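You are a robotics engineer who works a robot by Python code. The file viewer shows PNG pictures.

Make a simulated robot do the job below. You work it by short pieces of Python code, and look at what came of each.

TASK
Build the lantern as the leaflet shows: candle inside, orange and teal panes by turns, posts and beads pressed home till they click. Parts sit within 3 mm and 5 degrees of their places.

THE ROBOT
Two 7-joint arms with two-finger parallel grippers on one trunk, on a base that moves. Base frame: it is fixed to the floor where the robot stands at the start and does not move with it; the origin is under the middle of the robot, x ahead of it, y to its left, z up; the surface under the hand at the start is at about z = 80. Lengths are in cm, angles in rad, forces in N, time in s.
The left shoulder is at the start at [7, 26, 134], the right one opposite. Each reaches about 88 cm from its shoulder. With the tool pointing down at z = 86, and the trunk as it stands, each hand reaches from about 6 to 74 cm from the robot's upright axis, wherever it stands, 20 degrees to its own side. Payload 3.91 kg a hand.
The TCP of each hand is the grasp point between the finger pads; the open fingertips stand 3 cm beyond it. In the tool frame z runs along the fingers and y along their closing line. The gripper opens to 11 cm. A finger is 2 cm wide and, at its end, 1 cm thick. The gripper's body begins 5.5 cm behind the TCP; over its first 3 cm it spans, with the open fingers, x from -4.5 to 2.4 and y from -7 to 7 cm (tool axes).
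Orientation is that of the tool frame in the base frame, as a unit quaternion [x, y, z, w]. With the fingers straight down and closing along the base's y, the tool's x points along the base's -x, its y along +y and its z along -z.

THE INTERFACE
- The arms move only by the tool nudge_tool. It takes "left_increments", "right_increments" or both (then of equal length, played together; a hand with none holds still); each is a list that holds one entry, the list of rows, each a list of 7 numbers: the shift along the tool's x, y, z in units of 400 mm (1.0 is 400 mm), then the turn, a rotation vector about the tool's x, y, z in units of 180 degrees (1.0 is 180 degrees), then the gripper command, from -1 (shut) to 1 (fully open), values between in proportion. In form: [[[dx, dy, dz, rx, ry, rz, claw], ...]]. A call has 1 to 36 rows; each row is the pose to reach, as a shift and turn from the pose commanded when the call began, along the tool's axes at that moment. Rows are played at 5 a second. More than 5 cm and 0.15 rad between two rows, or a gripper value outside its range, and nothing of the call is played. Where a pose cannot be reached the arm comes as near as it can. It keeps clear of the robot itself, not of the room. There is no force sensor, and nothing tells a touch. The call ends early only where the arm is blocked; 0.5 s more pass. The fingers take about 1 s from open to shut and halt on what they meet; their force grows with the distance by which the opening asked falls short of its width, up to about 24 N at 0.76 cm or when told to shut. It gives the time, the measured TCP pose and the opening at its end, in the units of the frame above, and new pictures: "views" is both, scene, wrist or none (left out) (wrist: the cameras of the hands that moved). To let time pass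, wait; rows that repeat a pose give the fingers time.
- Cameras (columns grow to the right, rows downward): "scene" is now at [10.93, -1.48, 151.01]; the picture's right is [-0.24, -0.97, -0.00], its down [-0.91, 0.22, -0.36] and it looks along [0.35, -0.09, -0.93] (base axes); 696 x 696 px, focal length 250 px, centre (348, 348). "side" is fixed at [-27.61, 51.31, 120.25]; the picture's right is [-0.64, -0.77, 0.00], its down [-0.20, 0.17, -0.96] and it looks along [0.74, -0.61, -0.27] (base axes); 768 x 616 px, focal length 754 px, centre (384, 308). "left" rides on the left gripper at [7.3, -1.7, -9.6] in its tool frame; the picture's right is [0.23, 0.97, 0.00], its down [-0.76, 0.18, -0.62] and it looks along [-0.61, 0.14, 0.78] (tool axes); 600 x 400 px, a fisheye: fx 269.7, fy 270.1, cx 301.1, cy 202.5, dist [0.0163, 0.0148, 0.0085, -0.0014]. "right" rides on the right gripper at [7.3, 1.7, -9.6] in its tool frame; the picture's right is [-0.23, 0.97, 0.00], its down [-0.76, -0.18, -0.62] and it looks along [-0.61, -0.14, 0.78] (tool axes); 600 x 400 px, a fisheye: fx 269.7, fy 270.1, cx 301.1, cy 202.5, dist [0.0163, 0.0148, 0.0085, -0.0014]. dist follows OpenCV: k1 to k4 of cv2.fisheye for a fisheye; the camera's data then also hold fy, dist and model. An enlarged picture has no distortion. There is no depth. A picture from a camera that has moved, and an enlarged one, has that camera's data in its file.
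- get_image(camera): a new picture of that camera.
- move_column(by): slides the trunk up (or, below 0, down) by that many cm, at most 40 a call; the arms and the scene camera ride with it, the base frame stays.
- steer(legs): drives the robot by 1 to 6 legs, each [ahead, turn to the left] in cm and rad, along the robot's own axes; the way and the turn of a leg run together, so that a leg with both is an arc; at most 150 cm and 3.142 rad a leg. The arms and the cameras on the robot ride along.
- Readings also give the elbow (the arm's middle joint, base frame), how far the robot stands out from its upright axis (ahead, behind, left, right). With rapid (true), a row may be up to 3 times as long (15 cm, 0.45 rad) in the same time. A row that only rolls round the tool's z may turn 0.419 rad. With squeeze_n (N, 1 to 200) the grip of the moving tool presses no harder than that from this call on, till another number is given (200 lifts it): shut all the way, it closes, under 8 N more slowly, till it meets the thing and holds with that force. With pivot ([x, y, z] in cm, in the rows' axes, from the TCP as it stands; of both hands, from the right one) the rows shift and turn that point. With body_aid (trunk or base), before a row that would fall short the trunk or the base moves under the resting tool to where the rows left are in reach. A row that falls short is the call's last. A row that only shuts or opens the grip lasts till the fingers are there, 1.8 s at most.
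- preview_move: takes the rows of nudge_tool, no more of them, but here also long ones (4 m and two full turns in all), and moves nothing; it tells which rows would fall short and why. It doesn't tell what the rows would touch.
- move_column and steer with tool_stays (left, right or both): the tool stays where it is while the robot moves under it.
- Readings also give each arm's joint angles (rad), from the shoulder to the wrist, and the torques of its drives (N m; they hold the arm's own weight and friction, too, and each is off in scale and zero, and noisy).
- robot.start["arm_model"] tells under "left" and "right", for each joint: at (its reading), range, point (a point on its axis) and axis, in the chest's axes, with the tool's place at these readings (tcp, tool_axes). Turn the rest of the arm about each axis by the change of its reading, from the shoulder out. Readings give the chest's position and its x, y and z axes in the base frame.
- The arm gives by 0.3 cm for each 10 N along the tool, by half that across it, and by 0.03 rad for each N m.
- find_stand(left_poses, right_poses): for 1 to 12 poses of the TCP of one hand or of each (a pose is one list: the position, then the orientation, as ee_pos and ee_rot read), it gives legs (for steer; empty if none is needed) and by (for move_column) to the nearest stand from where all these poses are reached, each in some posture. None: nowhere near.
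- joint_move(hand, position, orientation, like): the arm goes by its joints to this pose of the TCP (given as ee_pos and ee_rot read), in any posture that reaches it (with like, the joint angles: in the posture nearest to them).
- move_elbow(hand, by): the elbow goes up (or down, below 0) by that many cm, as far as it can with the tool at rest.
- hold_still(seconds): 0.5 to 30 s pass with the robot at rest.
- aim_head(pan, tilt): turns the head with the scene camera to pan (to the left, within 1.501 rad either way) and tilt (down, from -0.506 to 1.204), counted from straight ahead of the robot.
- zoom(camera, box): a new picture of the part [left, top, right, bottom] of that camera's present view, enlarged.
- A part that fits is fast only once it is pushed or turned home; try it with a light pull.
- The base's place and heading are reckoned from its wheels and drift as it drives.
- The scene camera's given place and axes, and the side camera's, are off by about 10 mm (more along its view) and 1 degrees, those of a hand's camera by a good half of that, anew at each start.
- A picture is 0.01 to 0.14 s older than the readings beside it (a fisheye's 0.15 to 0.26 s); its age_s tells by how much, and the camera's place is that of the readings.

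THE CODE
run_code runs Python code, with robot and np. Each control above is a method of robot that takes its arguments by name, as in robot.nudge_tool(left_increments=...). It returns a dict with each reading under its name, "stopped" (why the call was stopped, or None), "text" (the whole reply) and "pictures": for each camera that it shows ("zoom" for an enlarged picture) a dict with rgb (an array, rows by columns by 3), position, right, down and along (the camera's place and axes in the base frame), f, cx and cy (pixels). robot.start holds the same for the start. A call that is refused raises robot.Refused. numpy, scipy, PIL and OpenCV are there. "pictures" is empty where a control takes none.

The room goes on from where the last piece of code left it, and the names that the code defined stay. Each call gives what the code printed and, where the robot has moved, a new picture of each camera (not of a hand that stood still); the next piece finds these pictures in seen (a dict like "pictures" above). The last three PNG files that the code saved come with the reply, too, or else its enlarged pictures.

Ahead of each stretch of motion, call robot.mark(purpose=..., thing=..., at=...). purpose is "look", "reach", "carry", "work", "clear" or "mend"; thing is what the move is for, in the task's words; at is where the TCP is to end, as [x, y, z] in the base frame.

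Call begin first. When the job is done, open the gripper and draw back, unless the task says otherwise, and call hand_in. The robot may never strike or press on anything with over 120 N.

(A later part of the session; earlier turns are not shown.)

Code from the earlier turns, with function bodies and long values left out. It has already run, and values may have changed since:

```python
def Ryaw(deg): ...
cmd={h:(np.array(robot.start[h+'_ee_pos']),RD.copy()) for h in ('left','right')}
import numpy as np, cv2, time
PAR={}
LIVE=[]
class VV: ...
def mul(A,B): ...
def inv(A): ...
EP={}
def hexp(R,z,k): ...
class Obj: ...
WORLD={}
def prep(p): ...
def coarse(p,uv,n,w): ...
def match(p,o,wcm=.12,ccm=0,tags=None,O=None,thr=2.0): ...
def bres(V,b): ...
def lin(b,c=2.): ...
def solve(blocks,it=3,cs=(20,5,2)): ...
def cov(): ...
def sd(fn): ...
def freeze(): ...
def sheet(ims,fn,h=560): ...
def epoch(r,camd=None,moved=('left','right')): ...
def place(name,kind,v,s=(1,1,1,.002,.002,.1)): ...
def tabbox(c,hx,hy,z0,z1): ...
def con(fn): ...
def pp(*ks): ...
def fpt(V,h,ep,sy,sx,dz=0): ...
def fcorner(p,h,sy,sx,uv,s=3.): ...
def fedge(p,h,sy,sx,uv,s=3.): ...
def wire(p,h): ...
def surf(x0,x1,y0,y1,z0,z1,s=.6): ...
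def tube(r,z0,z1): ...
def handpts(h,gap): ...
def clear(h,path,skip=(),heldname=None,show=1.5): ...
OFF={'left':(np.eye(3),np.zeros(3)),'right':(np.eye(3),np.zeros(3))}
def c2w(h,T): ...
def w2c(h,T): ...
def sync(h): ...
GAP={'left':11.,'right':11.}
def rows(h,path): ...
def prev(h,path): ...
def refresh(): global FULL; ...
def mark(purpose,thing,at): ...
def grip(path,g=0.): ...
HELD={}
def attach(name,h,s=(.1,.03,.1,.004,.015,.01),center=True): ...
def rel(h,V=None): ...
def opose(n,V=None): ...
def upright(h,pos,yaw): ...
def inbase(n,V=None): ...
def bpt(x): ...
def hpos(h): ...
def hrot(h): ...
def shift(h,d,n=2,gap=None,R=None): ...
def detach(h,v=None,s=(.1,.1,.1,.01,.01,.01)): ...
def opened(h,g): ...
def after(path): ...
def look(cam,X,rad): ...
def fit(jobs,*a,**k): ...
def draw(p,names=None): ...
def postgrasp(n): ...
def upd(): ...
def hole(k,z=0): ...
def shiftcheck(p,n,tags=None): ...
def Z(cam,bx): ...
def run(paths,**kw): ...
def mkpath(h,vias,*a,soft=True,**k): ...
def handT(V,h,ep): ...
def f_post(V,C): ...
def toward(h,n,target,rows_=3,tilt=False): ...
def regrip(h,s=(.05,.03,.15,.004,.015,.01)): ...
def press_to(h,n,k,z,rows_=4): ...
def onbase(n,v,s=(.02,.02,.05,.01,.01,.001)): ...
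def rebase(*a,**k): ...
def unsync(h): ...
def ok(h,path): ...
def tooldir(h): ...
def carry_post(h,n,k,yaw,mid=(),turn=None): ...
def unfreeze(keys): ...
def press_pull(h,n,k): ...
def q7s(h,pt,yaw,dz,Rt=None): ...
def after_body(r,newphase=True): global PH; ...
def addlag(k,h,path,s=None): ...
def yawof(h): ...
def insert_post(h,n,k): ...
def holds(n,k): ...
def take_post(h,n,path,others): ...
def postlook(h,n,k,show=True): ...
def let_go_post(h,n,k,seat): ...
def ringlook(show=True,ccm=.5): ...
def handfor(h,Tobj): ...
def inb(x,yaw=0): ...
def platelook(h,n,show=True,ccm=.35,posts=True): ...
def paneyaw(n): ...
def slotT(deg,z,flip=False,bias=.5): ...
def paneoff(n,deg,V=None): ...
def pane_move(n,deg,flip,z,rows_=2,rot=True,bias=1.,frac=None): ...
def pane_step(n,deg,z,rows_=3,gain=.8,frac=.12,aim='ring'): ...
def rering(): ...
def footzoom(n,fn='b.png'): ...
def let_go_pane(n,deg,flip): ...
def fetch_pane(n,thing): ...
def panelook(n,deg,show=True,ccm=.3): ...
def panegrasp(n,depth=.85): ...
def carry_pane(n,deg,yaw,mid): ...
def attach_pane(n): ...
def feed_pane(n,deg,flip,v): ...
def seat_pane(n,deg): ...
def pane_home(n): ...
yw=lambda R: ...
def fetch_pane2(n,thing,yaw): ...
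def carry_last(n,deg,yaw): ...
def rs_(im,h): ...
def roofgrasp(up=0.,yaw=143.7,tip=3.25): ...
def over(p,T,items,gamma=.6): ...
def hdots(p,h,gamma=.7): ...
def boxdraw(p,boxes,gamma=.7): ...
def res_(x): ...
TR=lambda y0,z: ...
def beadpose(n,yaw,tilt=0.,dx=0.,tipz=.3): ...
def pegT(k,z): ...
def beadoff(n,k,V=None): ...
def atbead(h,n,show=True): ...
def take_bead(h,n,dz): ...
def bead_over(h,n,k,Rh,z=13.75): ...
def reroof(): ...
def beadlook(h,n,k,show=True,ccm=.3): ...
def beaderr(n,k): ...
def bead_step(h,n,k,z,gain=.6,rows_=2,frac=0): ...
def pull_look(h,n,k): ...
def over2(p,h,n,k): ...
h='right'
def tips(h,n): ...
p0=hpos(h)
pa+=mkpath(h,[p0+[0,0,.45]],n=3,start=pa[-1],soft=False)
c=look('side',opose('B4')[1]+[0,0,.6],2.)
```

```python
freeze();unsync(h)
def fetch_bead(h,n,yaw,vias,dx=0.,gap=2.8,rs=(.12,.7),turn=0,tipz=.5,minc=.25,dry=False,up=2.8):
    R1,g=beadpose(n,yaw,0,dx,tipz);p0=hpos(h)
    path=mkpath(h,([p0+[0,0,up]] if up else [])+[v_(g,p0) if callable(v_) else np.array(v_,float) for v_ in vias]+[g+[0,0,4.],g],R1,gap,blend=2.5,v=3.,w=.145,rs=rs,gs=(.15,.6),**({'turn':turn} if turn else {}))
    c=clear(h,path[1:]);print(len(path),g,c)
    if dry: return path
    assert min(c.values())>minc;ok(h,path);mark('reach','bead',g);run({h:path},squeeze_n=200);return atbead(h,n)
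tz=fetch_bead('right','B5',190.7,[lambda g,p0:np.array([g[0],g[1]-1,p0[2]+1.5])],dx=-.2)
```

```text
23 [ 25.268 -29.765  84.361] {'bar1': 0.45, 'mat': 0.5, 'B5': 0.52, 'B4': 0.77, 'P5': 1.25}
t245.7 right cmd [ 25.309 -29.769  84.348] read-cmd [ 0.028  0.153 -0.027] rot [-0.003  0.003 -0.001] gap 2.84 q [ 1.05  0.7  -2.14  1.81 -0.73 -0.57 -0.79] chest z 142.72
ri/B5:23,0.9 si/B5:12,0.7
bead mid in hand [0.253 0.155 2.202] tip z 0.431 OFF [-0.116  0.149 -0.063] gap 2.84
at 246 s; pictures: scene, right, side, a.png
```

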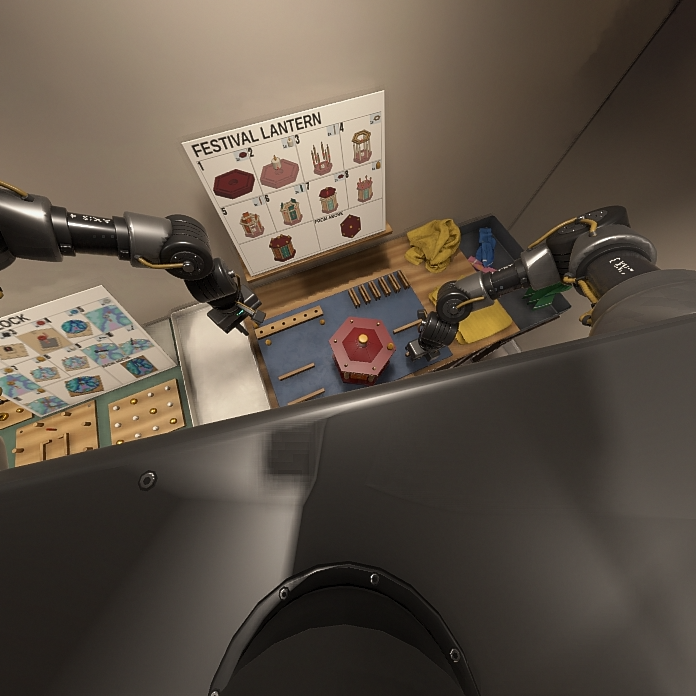

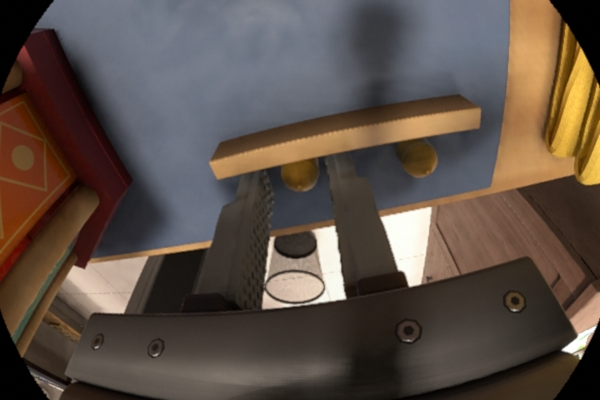

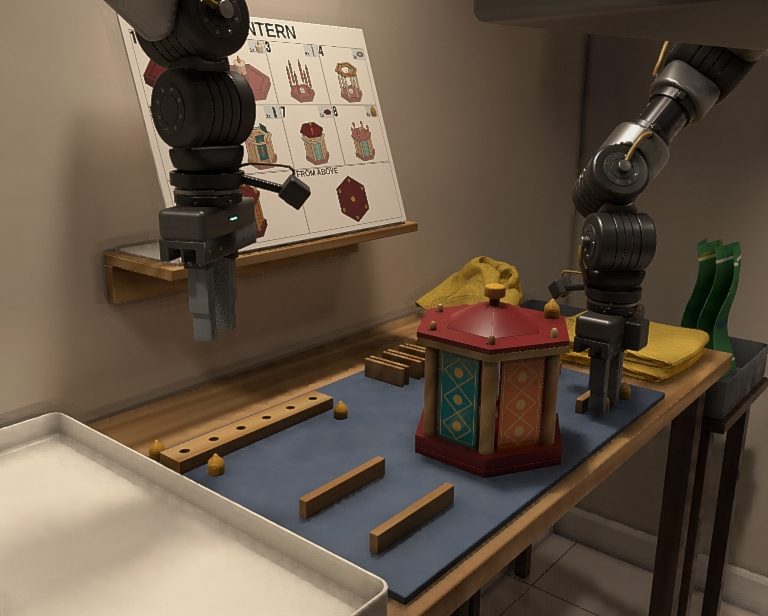

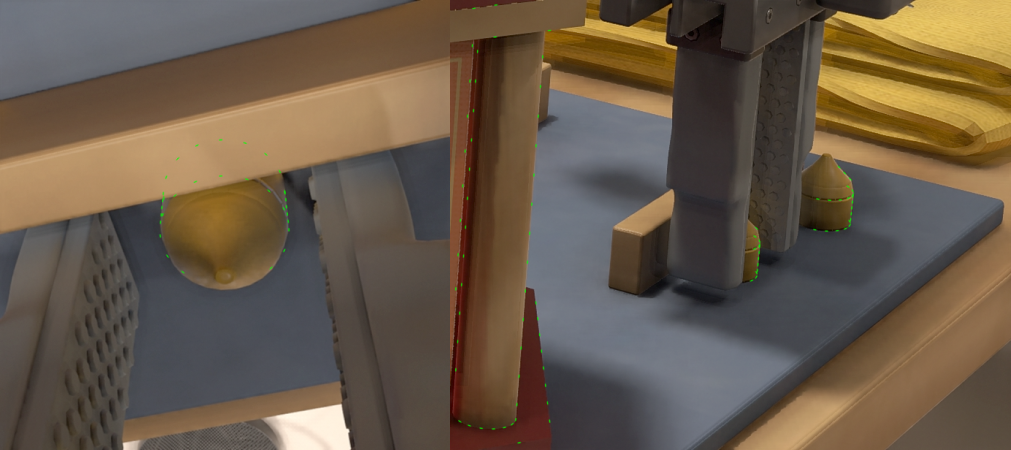

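```python
def take_and_carry(h,n,k,yaw,mids=(),dz=0.,rs=(.3,.9),minc=.3,over_=1.7,turn=0):
    LIVE[:]=[] if h in HELD else LIVE[:]
    freeze()
    p=mkpath(h,[hpos(h)+[0,0,dz]],n=1,soft=False) if abs(dz)>.04 else []
    run({h:grip(p) if p else opened(h,0.)},squeeze_n=200);refresh();gp=EP[max(EP)][h]['gap'];assert 1.5<gp<1.85,gp
    attach(n,h,(.08,.02,.08,.004,.015,.001));print('rel',rel(h)[1],rel(h)[0][:,2])
    unsync(h);R1,p1=bead_over(h,n,k,Ryaw(yaw),13.7);p0=hpos(h);zt=p1[2]+over_
    path=mkpath(h,[np.r_[p0[:2],zt] if not mids or len(mids[0])==2 else p0+[0,0,5]]+[np.r_[m,zt] if len(m)==2 else np.array(m,float) for m in mids]+[p1+[0,0,over_],p1],R1,blend=1.7,v=3.,w=.145,rs=rs,**({'turn':turn} if turn else {}))
    c=clear(h,path[2:],heldname=n);print(len(path),p1,c,clear(h,path[:2],skip=[n]));assert min(c.values())>minc;ok(h,path)
    mark('carry','bead',p1-[0,0,1.3]);run({h:path});reroof();regrip(h,(.08,.02,.08,.004,.02,.001))
    v=beadlook(h,n,k,ccm=.4);print('err',beaderr(n,k),'tips',tips(h,n));return v
v=take_and_carry('right','B5',3,190.4,[(21.3,-20.)])
```

```text
t246.2 right cmd [ 25.309 -29.769  84.348] read-cmd [ 0.048  0.143 -0.052] rot [-0.003  0.003 -0.001] gap 1.73 q [ 1.05  0.7  -2.14  1.8  -0.73 -0.57 -0.79] chest z 142.72
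rel [0.167 0.    2.983] [-0.004  0.    -1.   ]
17 [ 20.706 -12.277 100.216] {'*P6': 0.63, 'P6': 1.09, '*roof': 1.3} {'bar1': 0.45, 'mat': 0.99}
t250.1 right cmd [ 20.748 -12.282 100.203] read-cmd [-0.097  0.166 -0.084] rot [0.002 0.001 0.004] gap 1.73 q [ 1.4   0.11 -2.15  2.3  -1.21 -0.52  0.38] chest z 142.7
ri/B5:14,0.7 ri/roof:56,0.4 si/B5:11,0.4 si/roof:88,0.2 si/base:65,0.2 sc/roof:53,0.6
bead on roof [-0.113  0.033  1.396  0.007 -0.002] sd [0.013 0.02  0.012 0.008 0.004] roof [ 0.026  0.062 12.41 ] base [ 28.318 -10.905  83.535   0.     -0.      0.182] OFF [-0.11   0.058  0.044] rel [0.117 0.007 2.908]
err [-0.1    0.064  1.396] tips 0.387
at 250 s; pictures: scene, right, side, a.png
```

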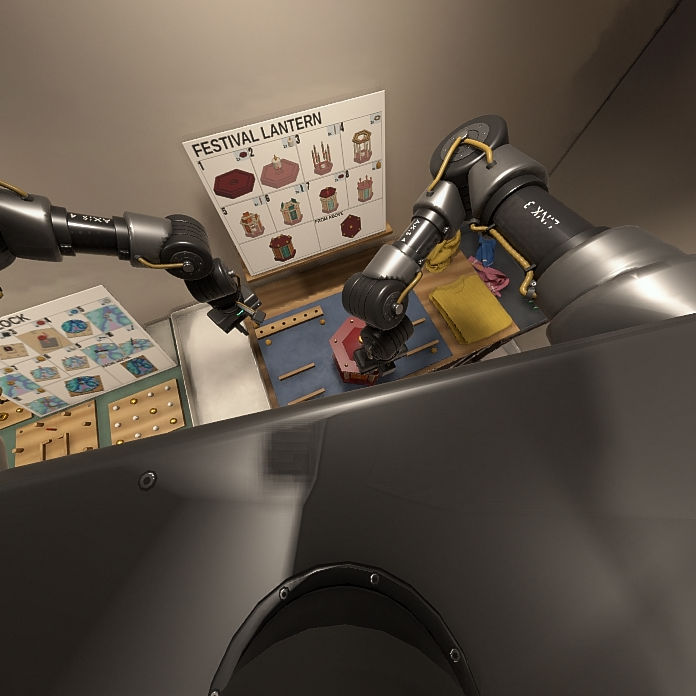

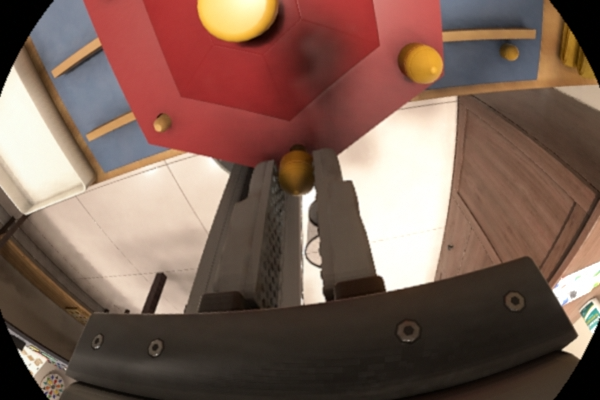

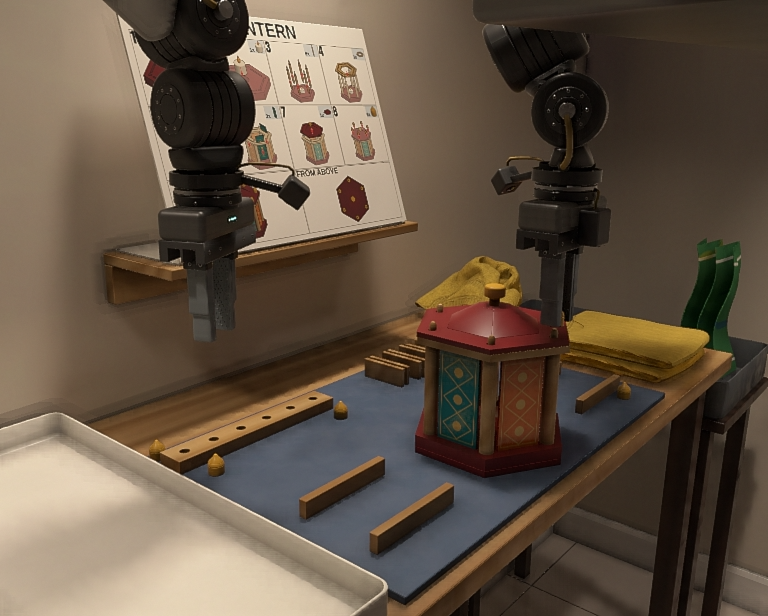

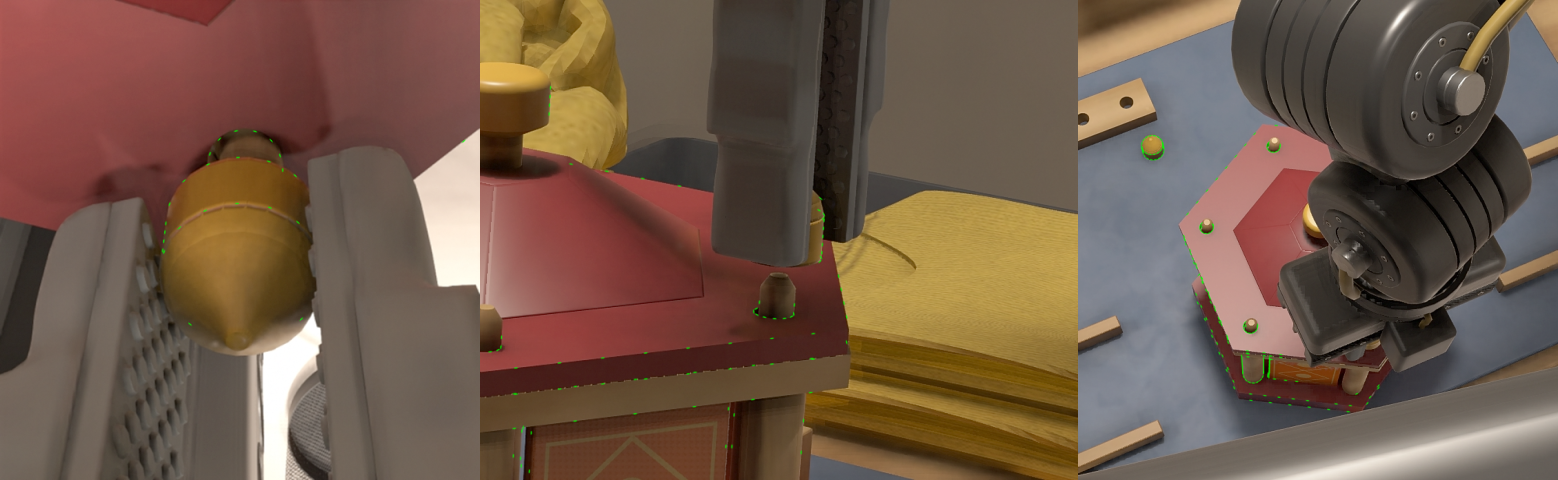

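```python
def beaderr(n,k):
    v=beadoff(n,k);return np.r_[v[:2]+1.*inbase('roof')[:2],v[2]]
def pegT(k,z): return hole(k,z)
def slide_on(h,n,k):
    e=beaderr(n,k)
    for it in range(2):
        if np.hypot(*e[:2])<.17: break
        freeze();run({h:bead_step(h,n,k,max(1.05,e[2]-.25),gain=.75)});beadlook(h,n,k,False);e=beaderr(n,k);print('err',e)
    assert np.hypot(*e[:2])<.17
    freeze();run({h:bead_step(h,n,k,.32,gain=.6,rows_=3,frac=.2)});regrip(h,(.03,.02,.06,.004,.02,.001));reroof()
    v=beadlook(h,n,k);print('err',beaderr(n,k),'tips',tips(h,n));return v
v=slide_on('right','B5',3)
```

```text
move [ 0.062 -0.046 -1.076]
t251.2 right cmd [ 20.81  -12.328  99.127] read-cmd [-0.055  0.055  0.097] rot [0.002 0.001 0.004] gap 1.73 q [ 1.37  0.12 -2.16  2.27 -1.2  -0.54  0.34] chest z 142.7
ri/B5:17,0.8 ri/roof:51,0.3 si/B5:11,0.3 si/roof:78,0.2 si/base:65,0.2 sc/roof:53,0.6
bead on roof [-0.038  0.005  0.417  0.002  0.001] sd [0.012 0.017 0.012 0.007 0.004] roof [ 0.033  0.059 12.408] base [ 28.32  -10.906  83.534   0.     -0.      0.182] OFF [-0.102  0.09   0.107] rel [0.135 0.009 2.878]
err [-0.005  0.064  0.417] tips 0.356
at 251 s; pictures: scene, right, side, a.png
```

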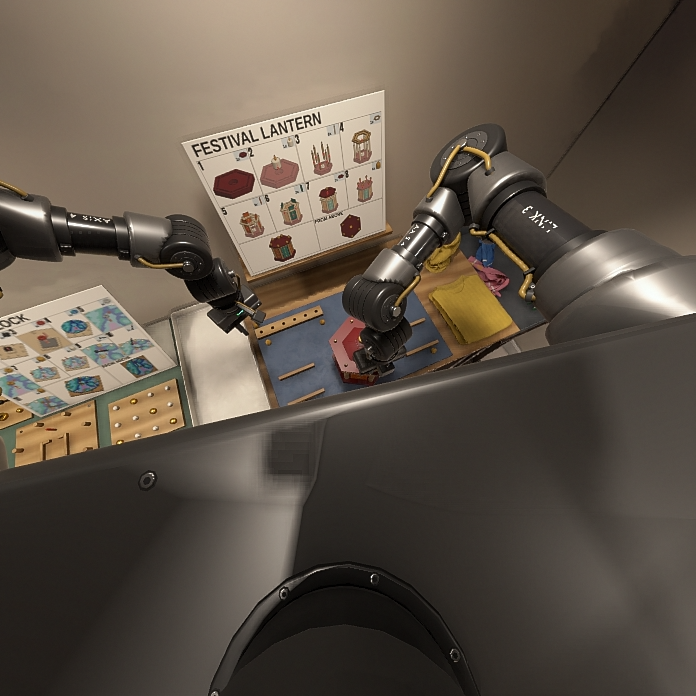

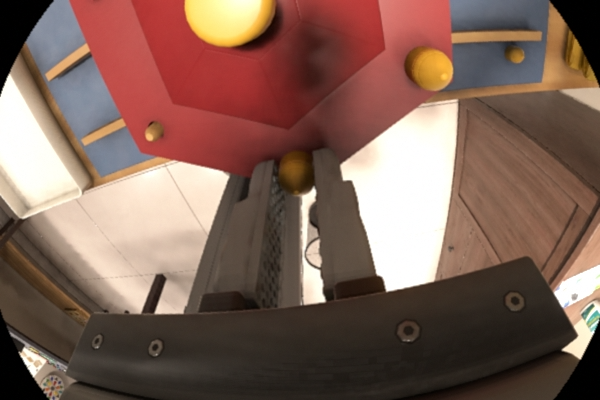

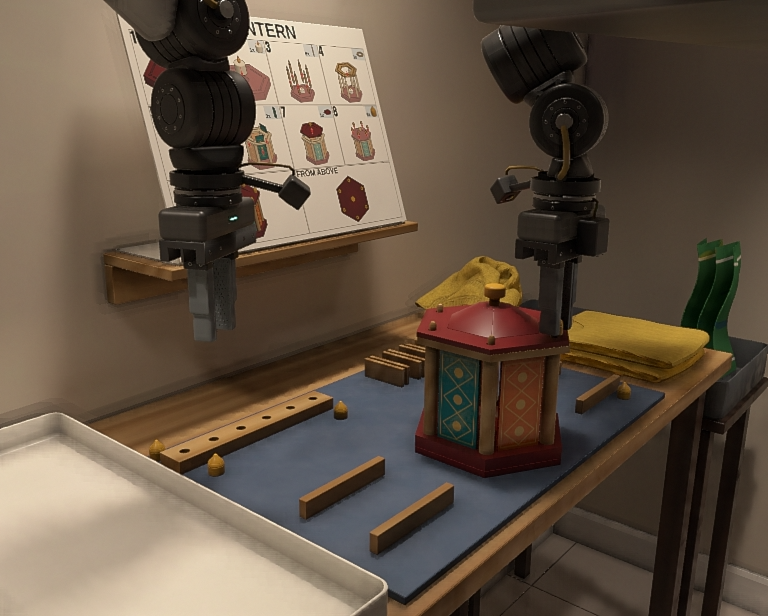

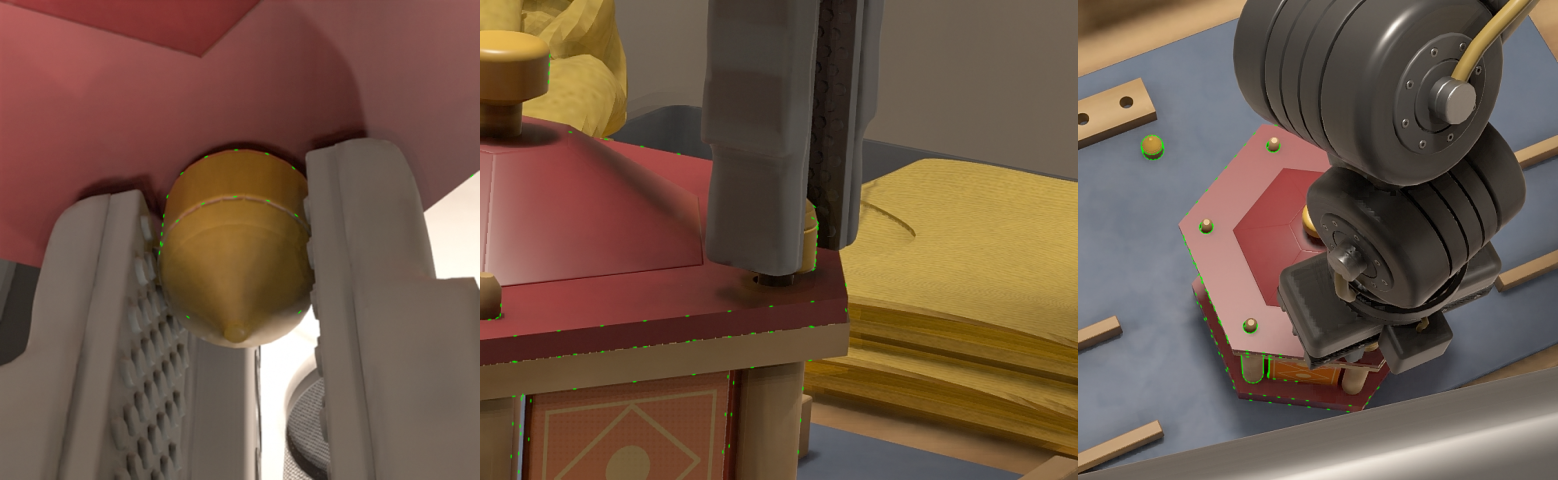

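```python
def press_bead(h,n,k,over=.72):
    e=beaderr(n,k);assert e[2]<.6 and np.hypot(*e[:2])<.12,e
    freeze();d=opose('base')[0]@np.r_[-.3*e[:2],-e[2]];seat=hpos(h)+d;mark('work','bead',seat)
    pa=mkpath(h,[seat-[0,0,over]],n=3,soft=False);pa+=[pa[-1]];pa+=mkpath(h,[seat-[0,0,.42]],n=1,start=pa[-1],soft=False)
    run({h:pa},squeeze_n=200)
    pa=[(cmd[h][0].copy(),cmd[h][1].copy(),0.)];pa+=mkpath(h,[seat+[0,0,.2]],n=3,start=pa[-1],soft=False)
    run({h:pa},squeeze_n=2);HELD.pop(h);rebase((.1,.1,.02,.002,.002,.01));reroof()
    onbase(n,np.r_[hexp(7.6,12.5,k),0,0,0],(.08,.08,.25,.02,.02,.001));unsync(h)
    beadlook(h,n,k,False,ccm=.45);LIVE[:]=[];v=beadlook(h,n,k,False);print('UNDER PULL z',v[2],'tips',tips(h,n));LIVE[:]=[]
    if v[2]>.2: print('FREED');return False
    mark('clear','bead',hpos(h)+[0,0,3]);run({h:opened(h,2.8)},squeeze_n=200);reroof()
    onbase(n,np.r_[hexp(7.6,12.48,k),0,0,0],(.08,.08,.15,.02,.02,.001));v=beadlook(h,n,k);print('AT REST z',v[2]);unsync(h)
    if v[2]<.08: freeze()
    return v[2]<.08
okb=press_bead('right','B5',3);print(okb)
```

```text
t252.4 right cmd [ 20.815 -12.346  98.29 ] read-cmd [-0.005  0.003  0.187] rot [ 0.001 -0.001  0.005] gap 1.73 q [ 1.36  0.13 -2.17  2.25 -1.2  -0.55  0.32] chest z 142.83
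t253.7 right cmd [ 20.815 -12.346  98.91 ] read-cmd [ 0.065  0.07  -0.048] rot [-0.001 -0.     0.004] gap 1.78 q [ 1.36  0.13 -2.16  2.26 -1.2  -0.54  0.34] chest z 142.65
ri/B5:19,0.5 ri/roof:52,0.3 si/B5:11,0.4 si/roof:77,0.2 si/base:64,0.2 sc/roof:53,0.5
bead on roof [ 0.01  -0.042  0.454 -0.005  0.006] sd [0.01  0.014 0.01  0.007 0.01 ] roof [ 0.029  0.048 12.41 ] base [ 28.322 -10.902  83.535   0.     -0.      0.182] OFF [-0.047  0.071 -0.023] rel 
ri/B5:19,0.5 ri/roof:61,0.4 si/B5:11,0.4 si/roof:77,0.2 si/base:65,0.2 sc/roof:53,0.3
bead on roof [ 0.01  -0.05   0.46  -0.005  0.006] sd [0.01  0.013 0.01  0.007 0.009] roof [ 0.029  0.05  12.409] base [ 28.325 -10.904  83.531   0.     -0.      0.181] OFF [-0.044  0.061 -0.023] rel 
UNDER PULL z 0.4601940796901971 tips -0.032
FREED
False
at 254 s; pictures: scene, side, 1240_zoom.png, 1241_zoom.png, 1242_zoom.png
```

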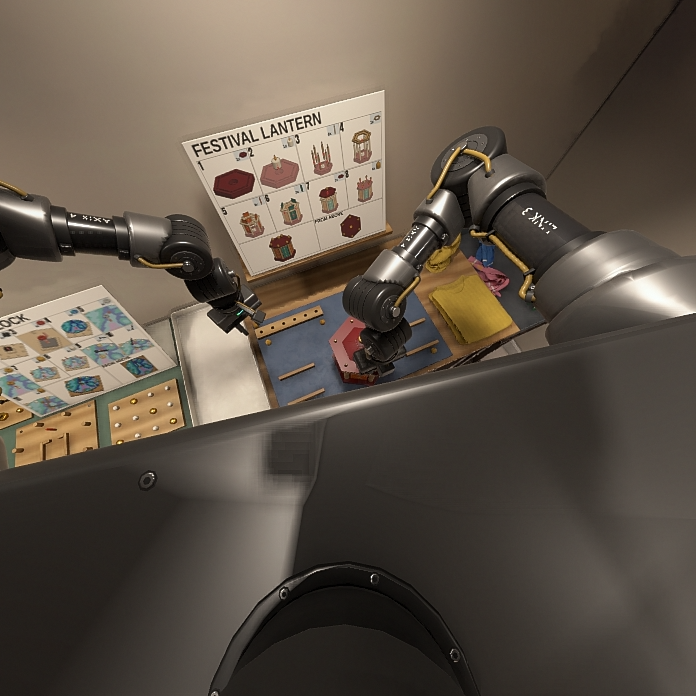

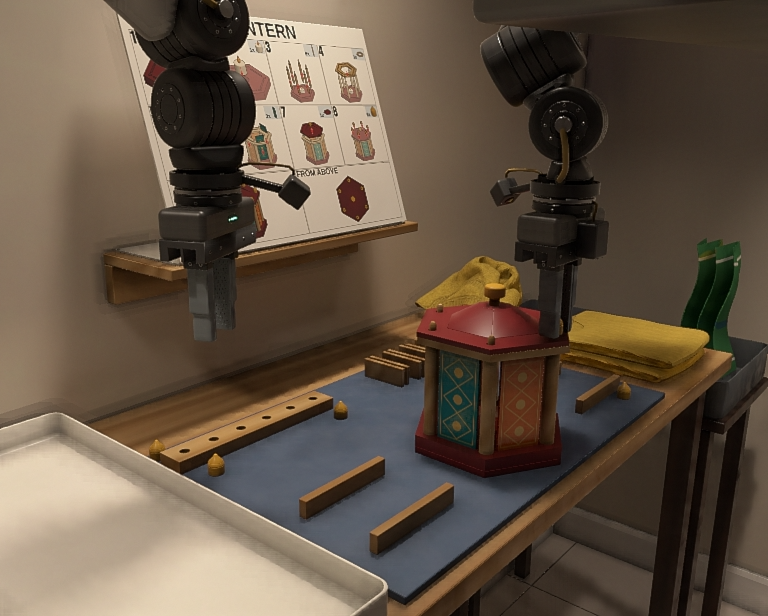

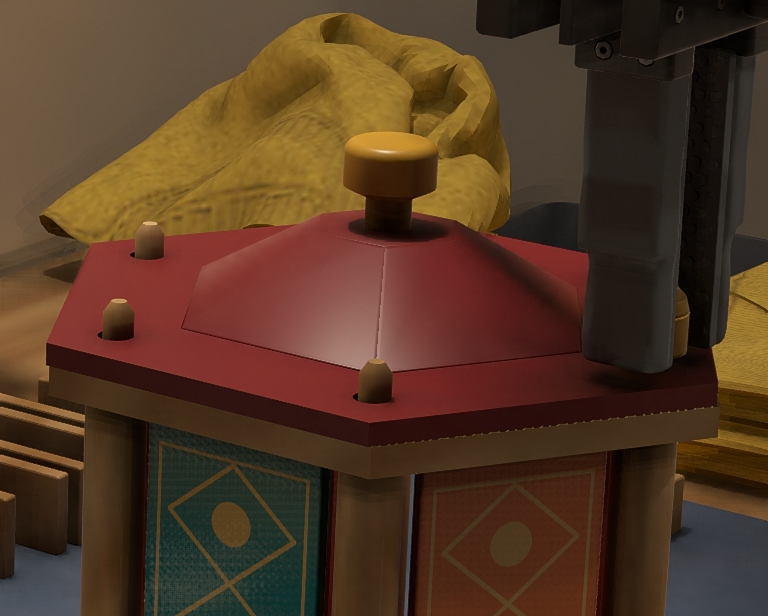

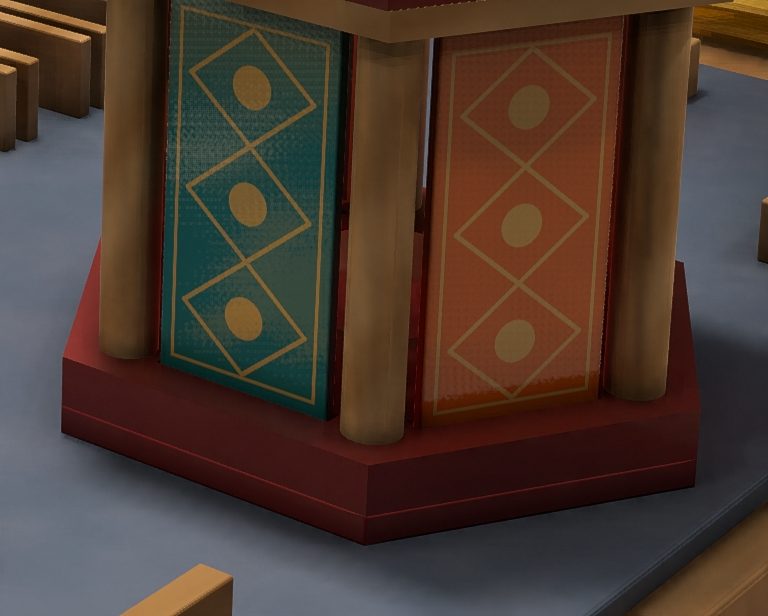

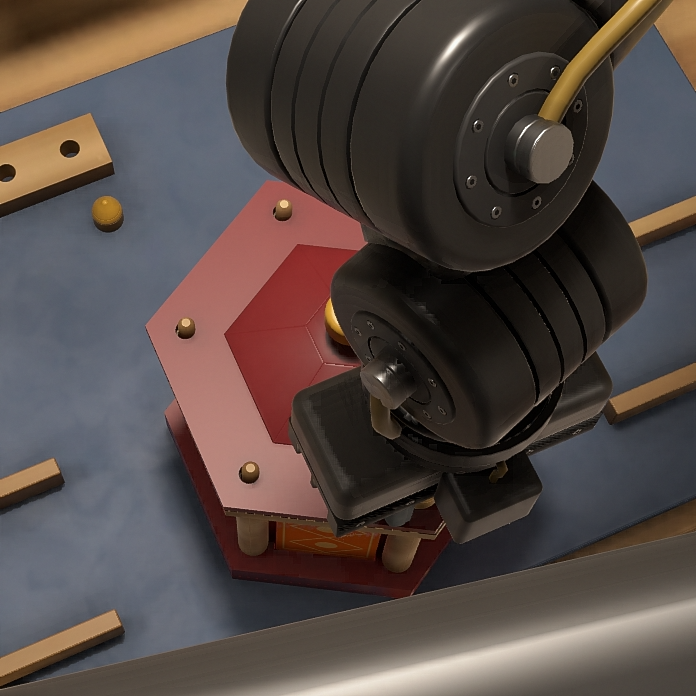

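```python
h='right';n='B5';k=3
def tipz(h): V=VV();return float(np.mean([fpt(V,h,max(EP),sg,sx)[2] for sx in(-1,1) for sg in(1,-1)])-hole(0,12.405)[2])
def hold_row(h,g=None,start=None):
    s=start or (cmd[h][0].copy(),cmd[h][1].copy(),GAP[h]);return [(s[0].copy(),s[1].copy(),s[2] if g is None else g)]
def at(h,c0,dz,start,n_,gap=None):
    "rows to the commanded place c0 raised by dz"
    s=start or (cmd[h][0],cmd[h][1],GAP[h]);e=c0+[0,0,dz]
    return [(s[0]+(e-s[0])*(i+1)/n_,s[1].copy(),s[2] if gap is None else gap) for i in range(n_)]
c0=cmd[h][0].copy();zb=.46;zt=zb-.03     # bead and fingertips over the roof now
mark('mend','bead',hpos(h)+[0,0,2.2])
pa=at(h,c0,.62,None,2);pa+=at(h,c0,.17-zb-.05,pa[-1],3);pa+=hold_row(h,2.4,pa[-1]);pa+=at(h,c0,2.7-zt,pa[-1],3)
run({h:pa},squeeze_n=200);reroof();onbase(n,np.r_[hexp(7.6,12.56,k),0,0,0],(.08,.08,.15,.02,.02,.001))
v=beadlook(h,n,k);print('tips over roof',tipz(h),mul(inv(handT(VV(),h,max(EP))),opose(n))[1])
```

```text
t256.3 right cmd [ 20.815 -12.346 101.18 ] read-cmd [0.056 0.124 0.041] rot [-0.001  0.002  0.   ] gap 2.39 q [ 1.43  0.11 -2.15  2.33 -1.21 -0.5   0.42] chest z 142.67
ri/B5:34,0.5 ri/roof:49,0.7 si/B5:33,1.2 si/roof:90,0.2 si/base:65,0.1 sc/roof:55,0.5
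bead on roof [-0.047 -0.115  0.172  0.014 -0.006] sd [0.009 0.014 0.009 0.008 0.008] roof [ 0.028  0.046 12.409] base [ 28.324 -10.904  83.533   0.     -0.      0.182] OFF [-0.016  0.111  0.056] rel 
tips over roof 2.774516441681854 [0.047 0.13  5.124]
at 256 s; pictures: scene, right, side, a.png
```

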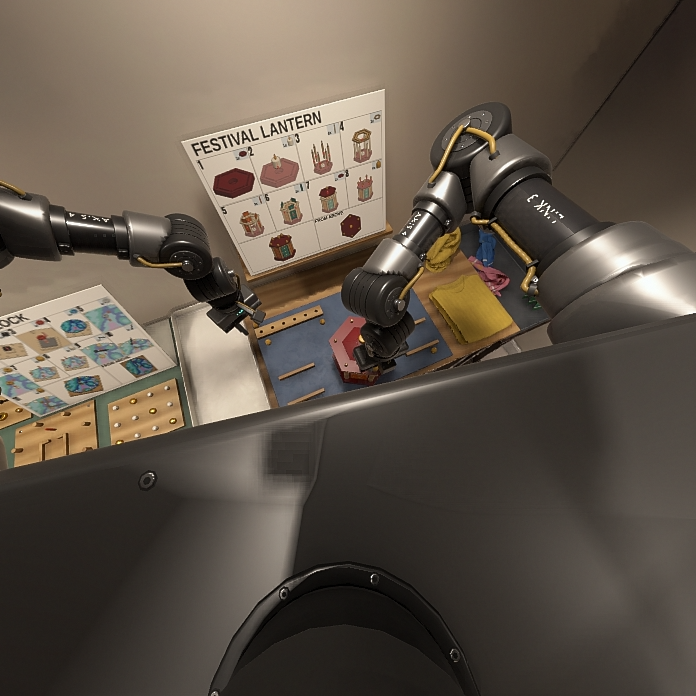

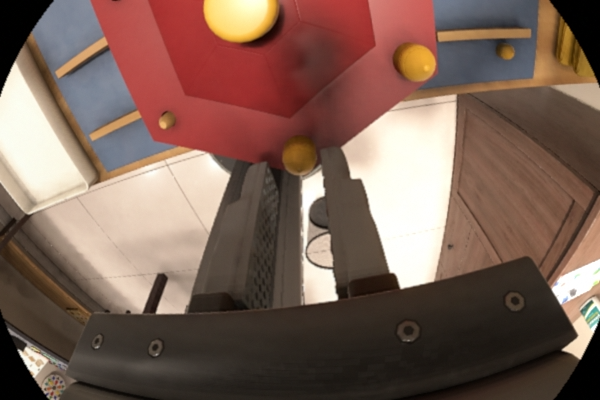

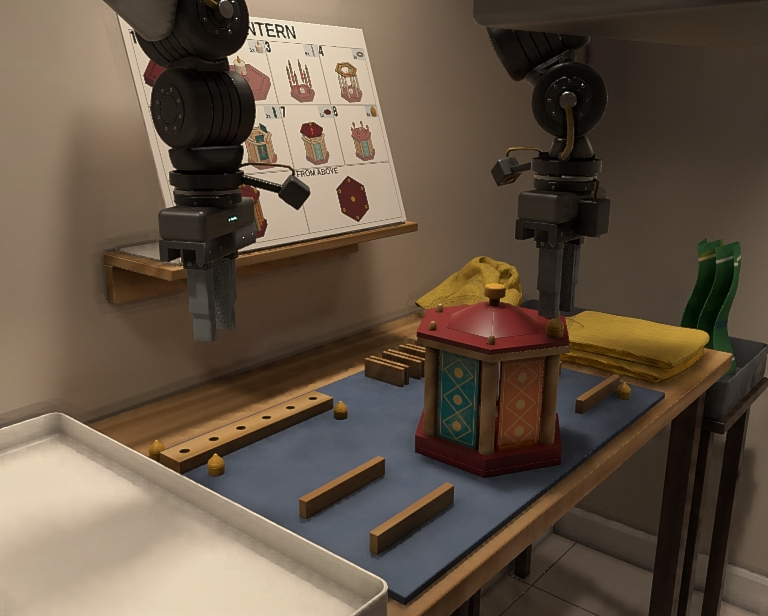

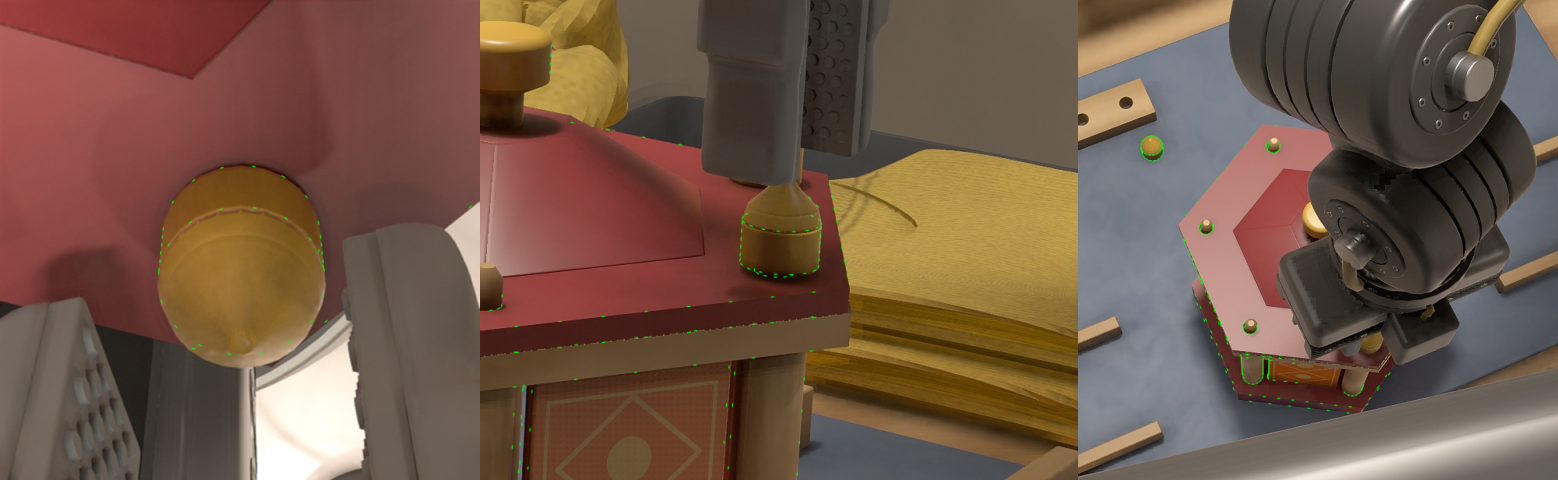

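```python
freeze();c0=cmd[h][0].copy();zt=tipz(h);mark('work','bead',hpos(h)+[0,0,2.2-zt])
pa=hold_row(h,0.);pa+=at(h,c0,1.25-zt,pa[-1],3);pa+=hold_row(h,None,pa[-1])
run({h:pa},squeeze_n=200);reroof();onbase(n,np.r_[hexp(7.6,12.46,k),0,0,0],(.08,.08,.15,.02,.02,.001))
v=beadlook(h,n,k);print('tips over roof',tipz(h));LIVE[:]=[]
```

```text
t258.0 right cmd [ 20.815 -12.346  99.656] read-cmd [0.069 0.031 1.017] rot [ 0.002 -0.004  0.002] gap 0.01 q [ 1.42  0.11 -2.15  2.31 -1.21 -0.51  0.4 ] chest z 142.63
ri/B5:10,0.5 ri/roof:53,0.4 si/B5:31,0.6 si/roof:85,0.2 si/base:64,0.2 sc/roof:53,0.4
bead on roof [-0.023 -0.082  0.021  0.006 -0.002] sd [0.009 0.014 0.009 0.006 0.009] roof [ 0.023  0.047 12.406] base [ 28.325 -10.906  83.531   0.     -0.      0.182] OFF [0.009 0.088 1.038] rel 
tips over roof 2.2316032151630623
at 258 s; pictures: scene, right, side, a.png
```

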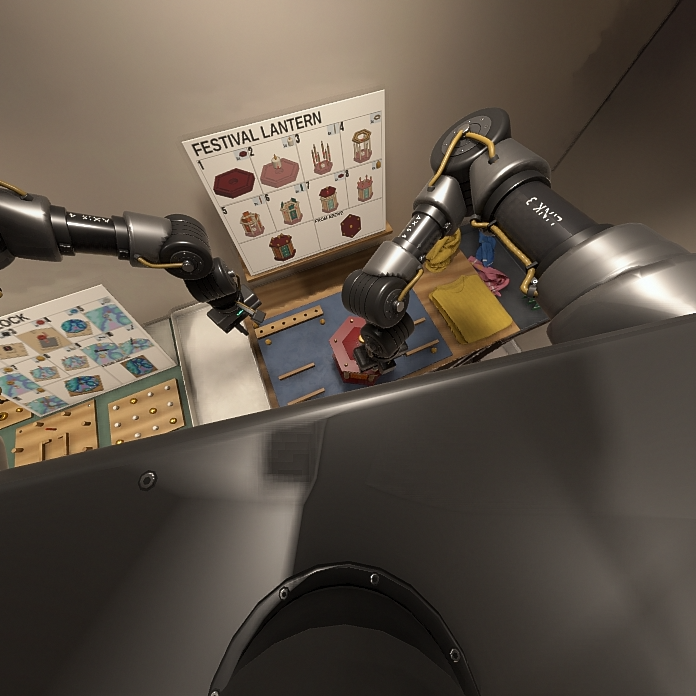

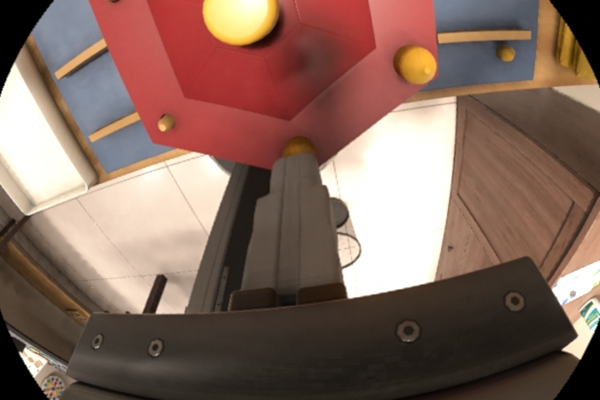

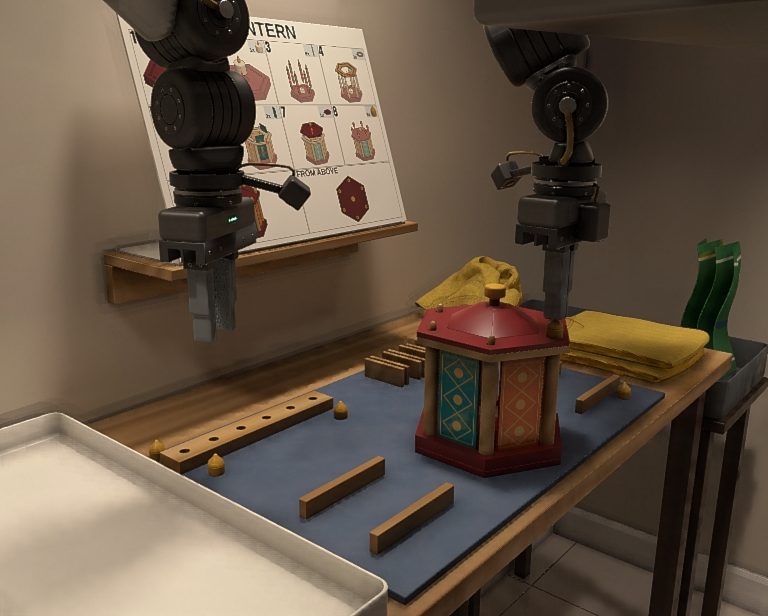

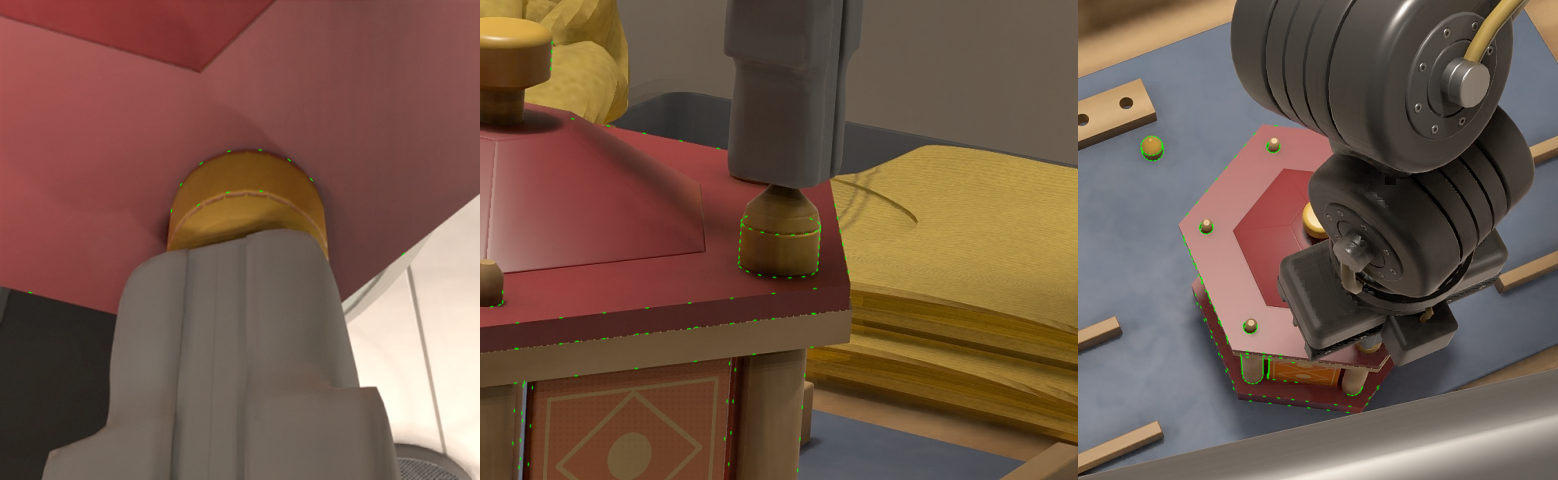

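```python
def light_pull(h,n,k,c0,zt):
    "c0: a commanded place at which the fingertips stand zt over the roof"
    pa=at(h,c0,2.6-zt,None,2);pa+=hold_row(h,2.5,pa[-1]);pa+=at(h,c0,.3-zt,pa[-1],3);pa+=hold_row(h,0.,pa[-1]);pa+=at(h,c0,.78-zt,pa[-1],3)
    run({h:pa},squeeze_n=2);rebase((.1,.1,.02,.002,.002,.01));reroof()
    onbase(n,np.r_[hexp(7.6,12.5,k),0,0,0],(.08,.08,.25,.02,.02,.001));unsync(h)
    beadlook(h,n,k,False,ccm=.45);LIVE[:]=[];v=beadlook(h,n,k);print('UNDER PULL z',round(v[2],3),'tips over roof',round(tipz(h),3));LIVE[:]=[];unsync(h)
    return v[2]<.11
okb=light_pull(h,n,k,c0,zt);print(okb)
```

```text
t261.8 right cmd [ 20.815 -12.346  99.186] read-cmd [ 0.032  0.193 -0.019] rot [-0.    -0.002  0.002] gap 1.77 q [ 1.38  0.12 -2.16  2.27 -1.21 -0.53  0.36] chest z 142.66
ri/B5:20,0.3 ri/roof:52,0.4 si/B5:11,0.4 si/roof:78,0.2 si/base:62,0.2 sc/roof:52,0.5
bead on roof [-0.007 -0.074  0.098  0.003  0.006] sd [0.011 0.013 0.01  0.008 0.01 ] roof [ 0.031  0.054 12.408] base [ 28.301 -10.886  83.535  -0.     -0.001   0.178] OFF [-0.052  0.129 -0.04 ] rel 
ri/B5:20,0.4 ri/roof:52,0.4 si/B5:11,0.3 si/roof:79,0.2 si/base:65,0.2 sc/roof:52,0.5
bead on roof [ 0.005 -0.078  0.093 -0.001  0.005] sd [0.01  0.013 0.01  0.008 0.01 ] roof [ 0.027  0.053 12.409] base [ 28.295 -10.878  83.537  -0.     -0.001   0.177] OFF [-0.059  0.133 -0.038] rel 
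UNDER PULL z 0.093 tips over roof 0.678
True
at 262 s; pictures: scene, right, side, a.png
```

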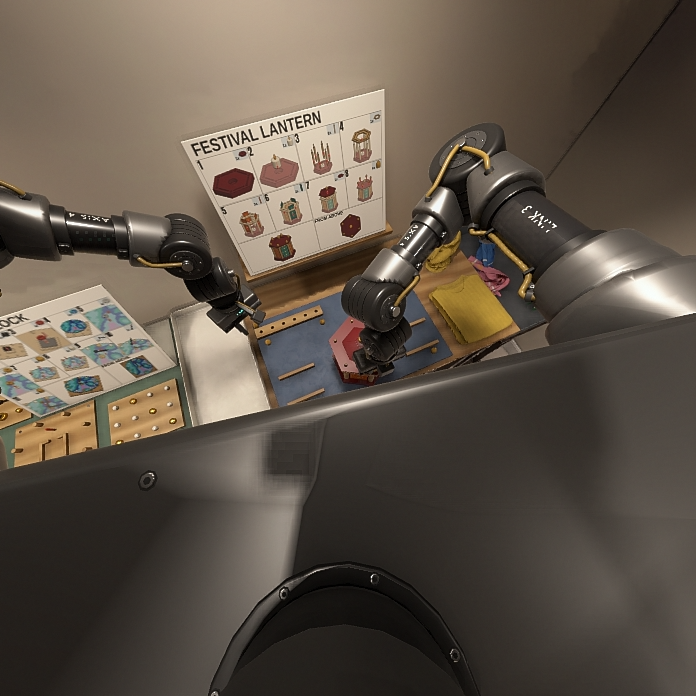

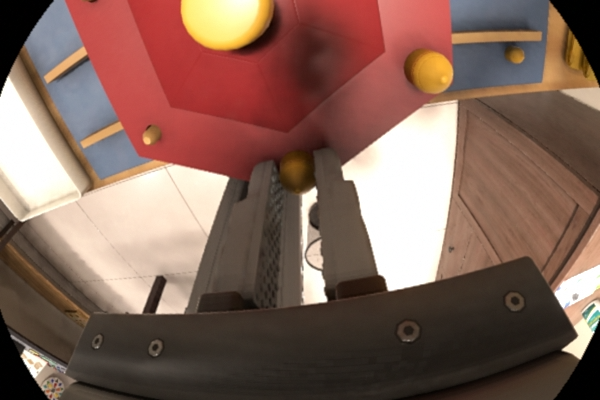

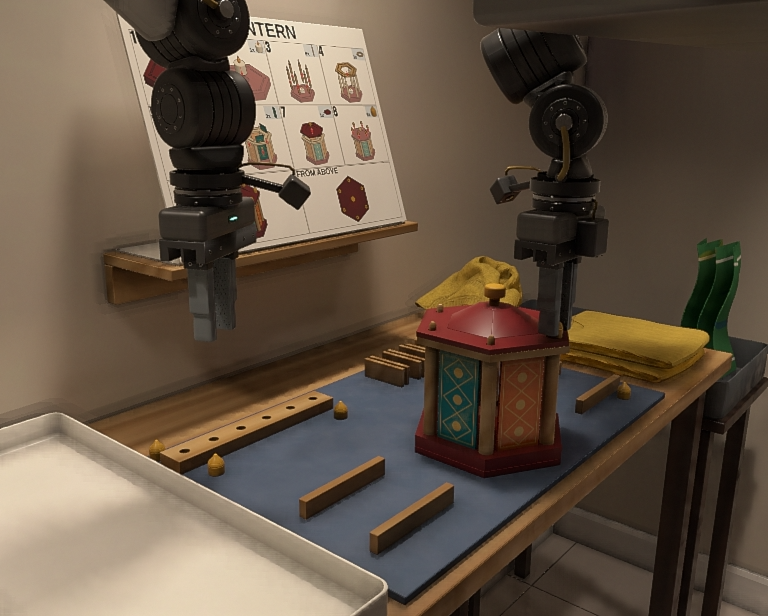

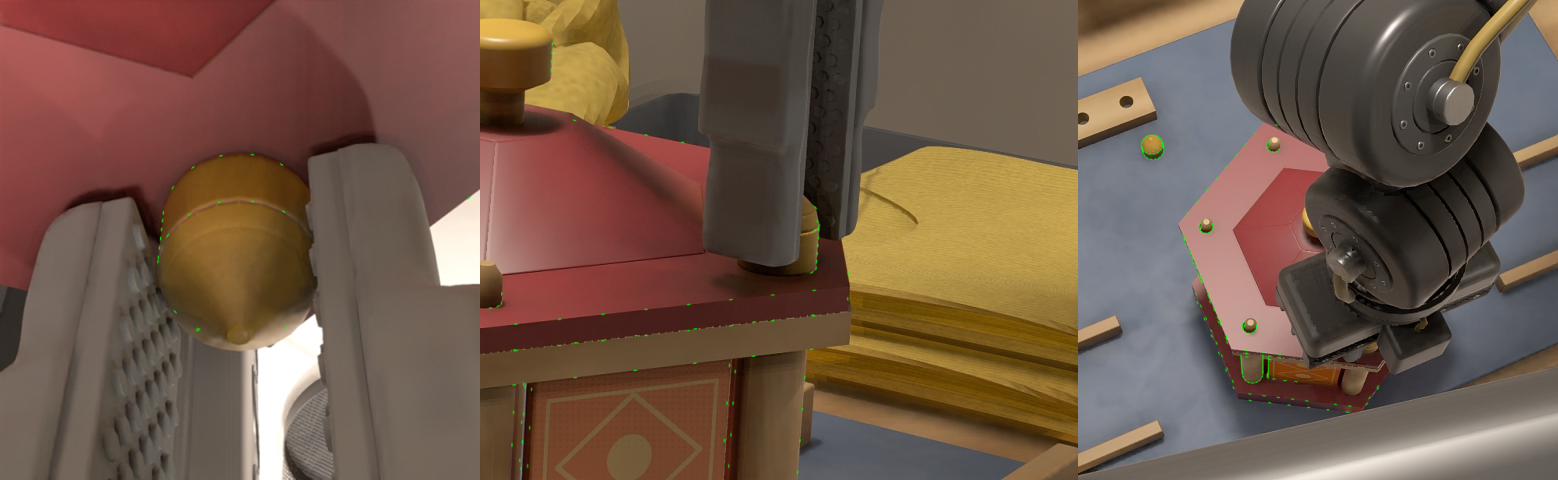

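```python
def release_bead(h,n,k):
    mark('clear','bead',hpos(h)+[0,0,3]);run({h:opened(h,2.8)},squeeze_n=200);rebase((.05,.05,.01,.001,.001,.006));reroof()
    onbase(n,np.r_[hexp(7.6,12.48,k),0,0,0],(.08,.08,.15,.02,.02,.001));v=beadlook(h,n,k);print('AT REST z',round(v[2],3));unsync(h)
    if v[2]<.08: freeze()
    return v[2]<.08
print(release_bead(h,n,k))
```

```text
t262.8 right cmd [ 20.815 -12.346  99.186] read-cmd [-0.072  0.235  0.035] rot [ 0.    -0.002  0.001] gap 2.77 q [ 1.38  0.12 -2.16  2.27 -1.21 -0.54  0.36] chest z 142.65
ri/B5:33,0.6 ri/roof:52,0.4 si/B5:15,0.5 si/roof:77,0.2 si/base:64,0.2 sc/roof:53,0.4
bead on roof [-0.028 -0.045  0.173 -0.004  0.002] sd [0.01  0.012 0.009 0.007 0.008] roof [ 0.027  0.056 12.41 ] base [ 28.292 -10.876  83.536   0.     -0.001   0.177] OFF [-0.145  0.162  0.012] rel 
AT REST z 0.173
False
at 263 s; pictures: scene, right, side, a.png
```

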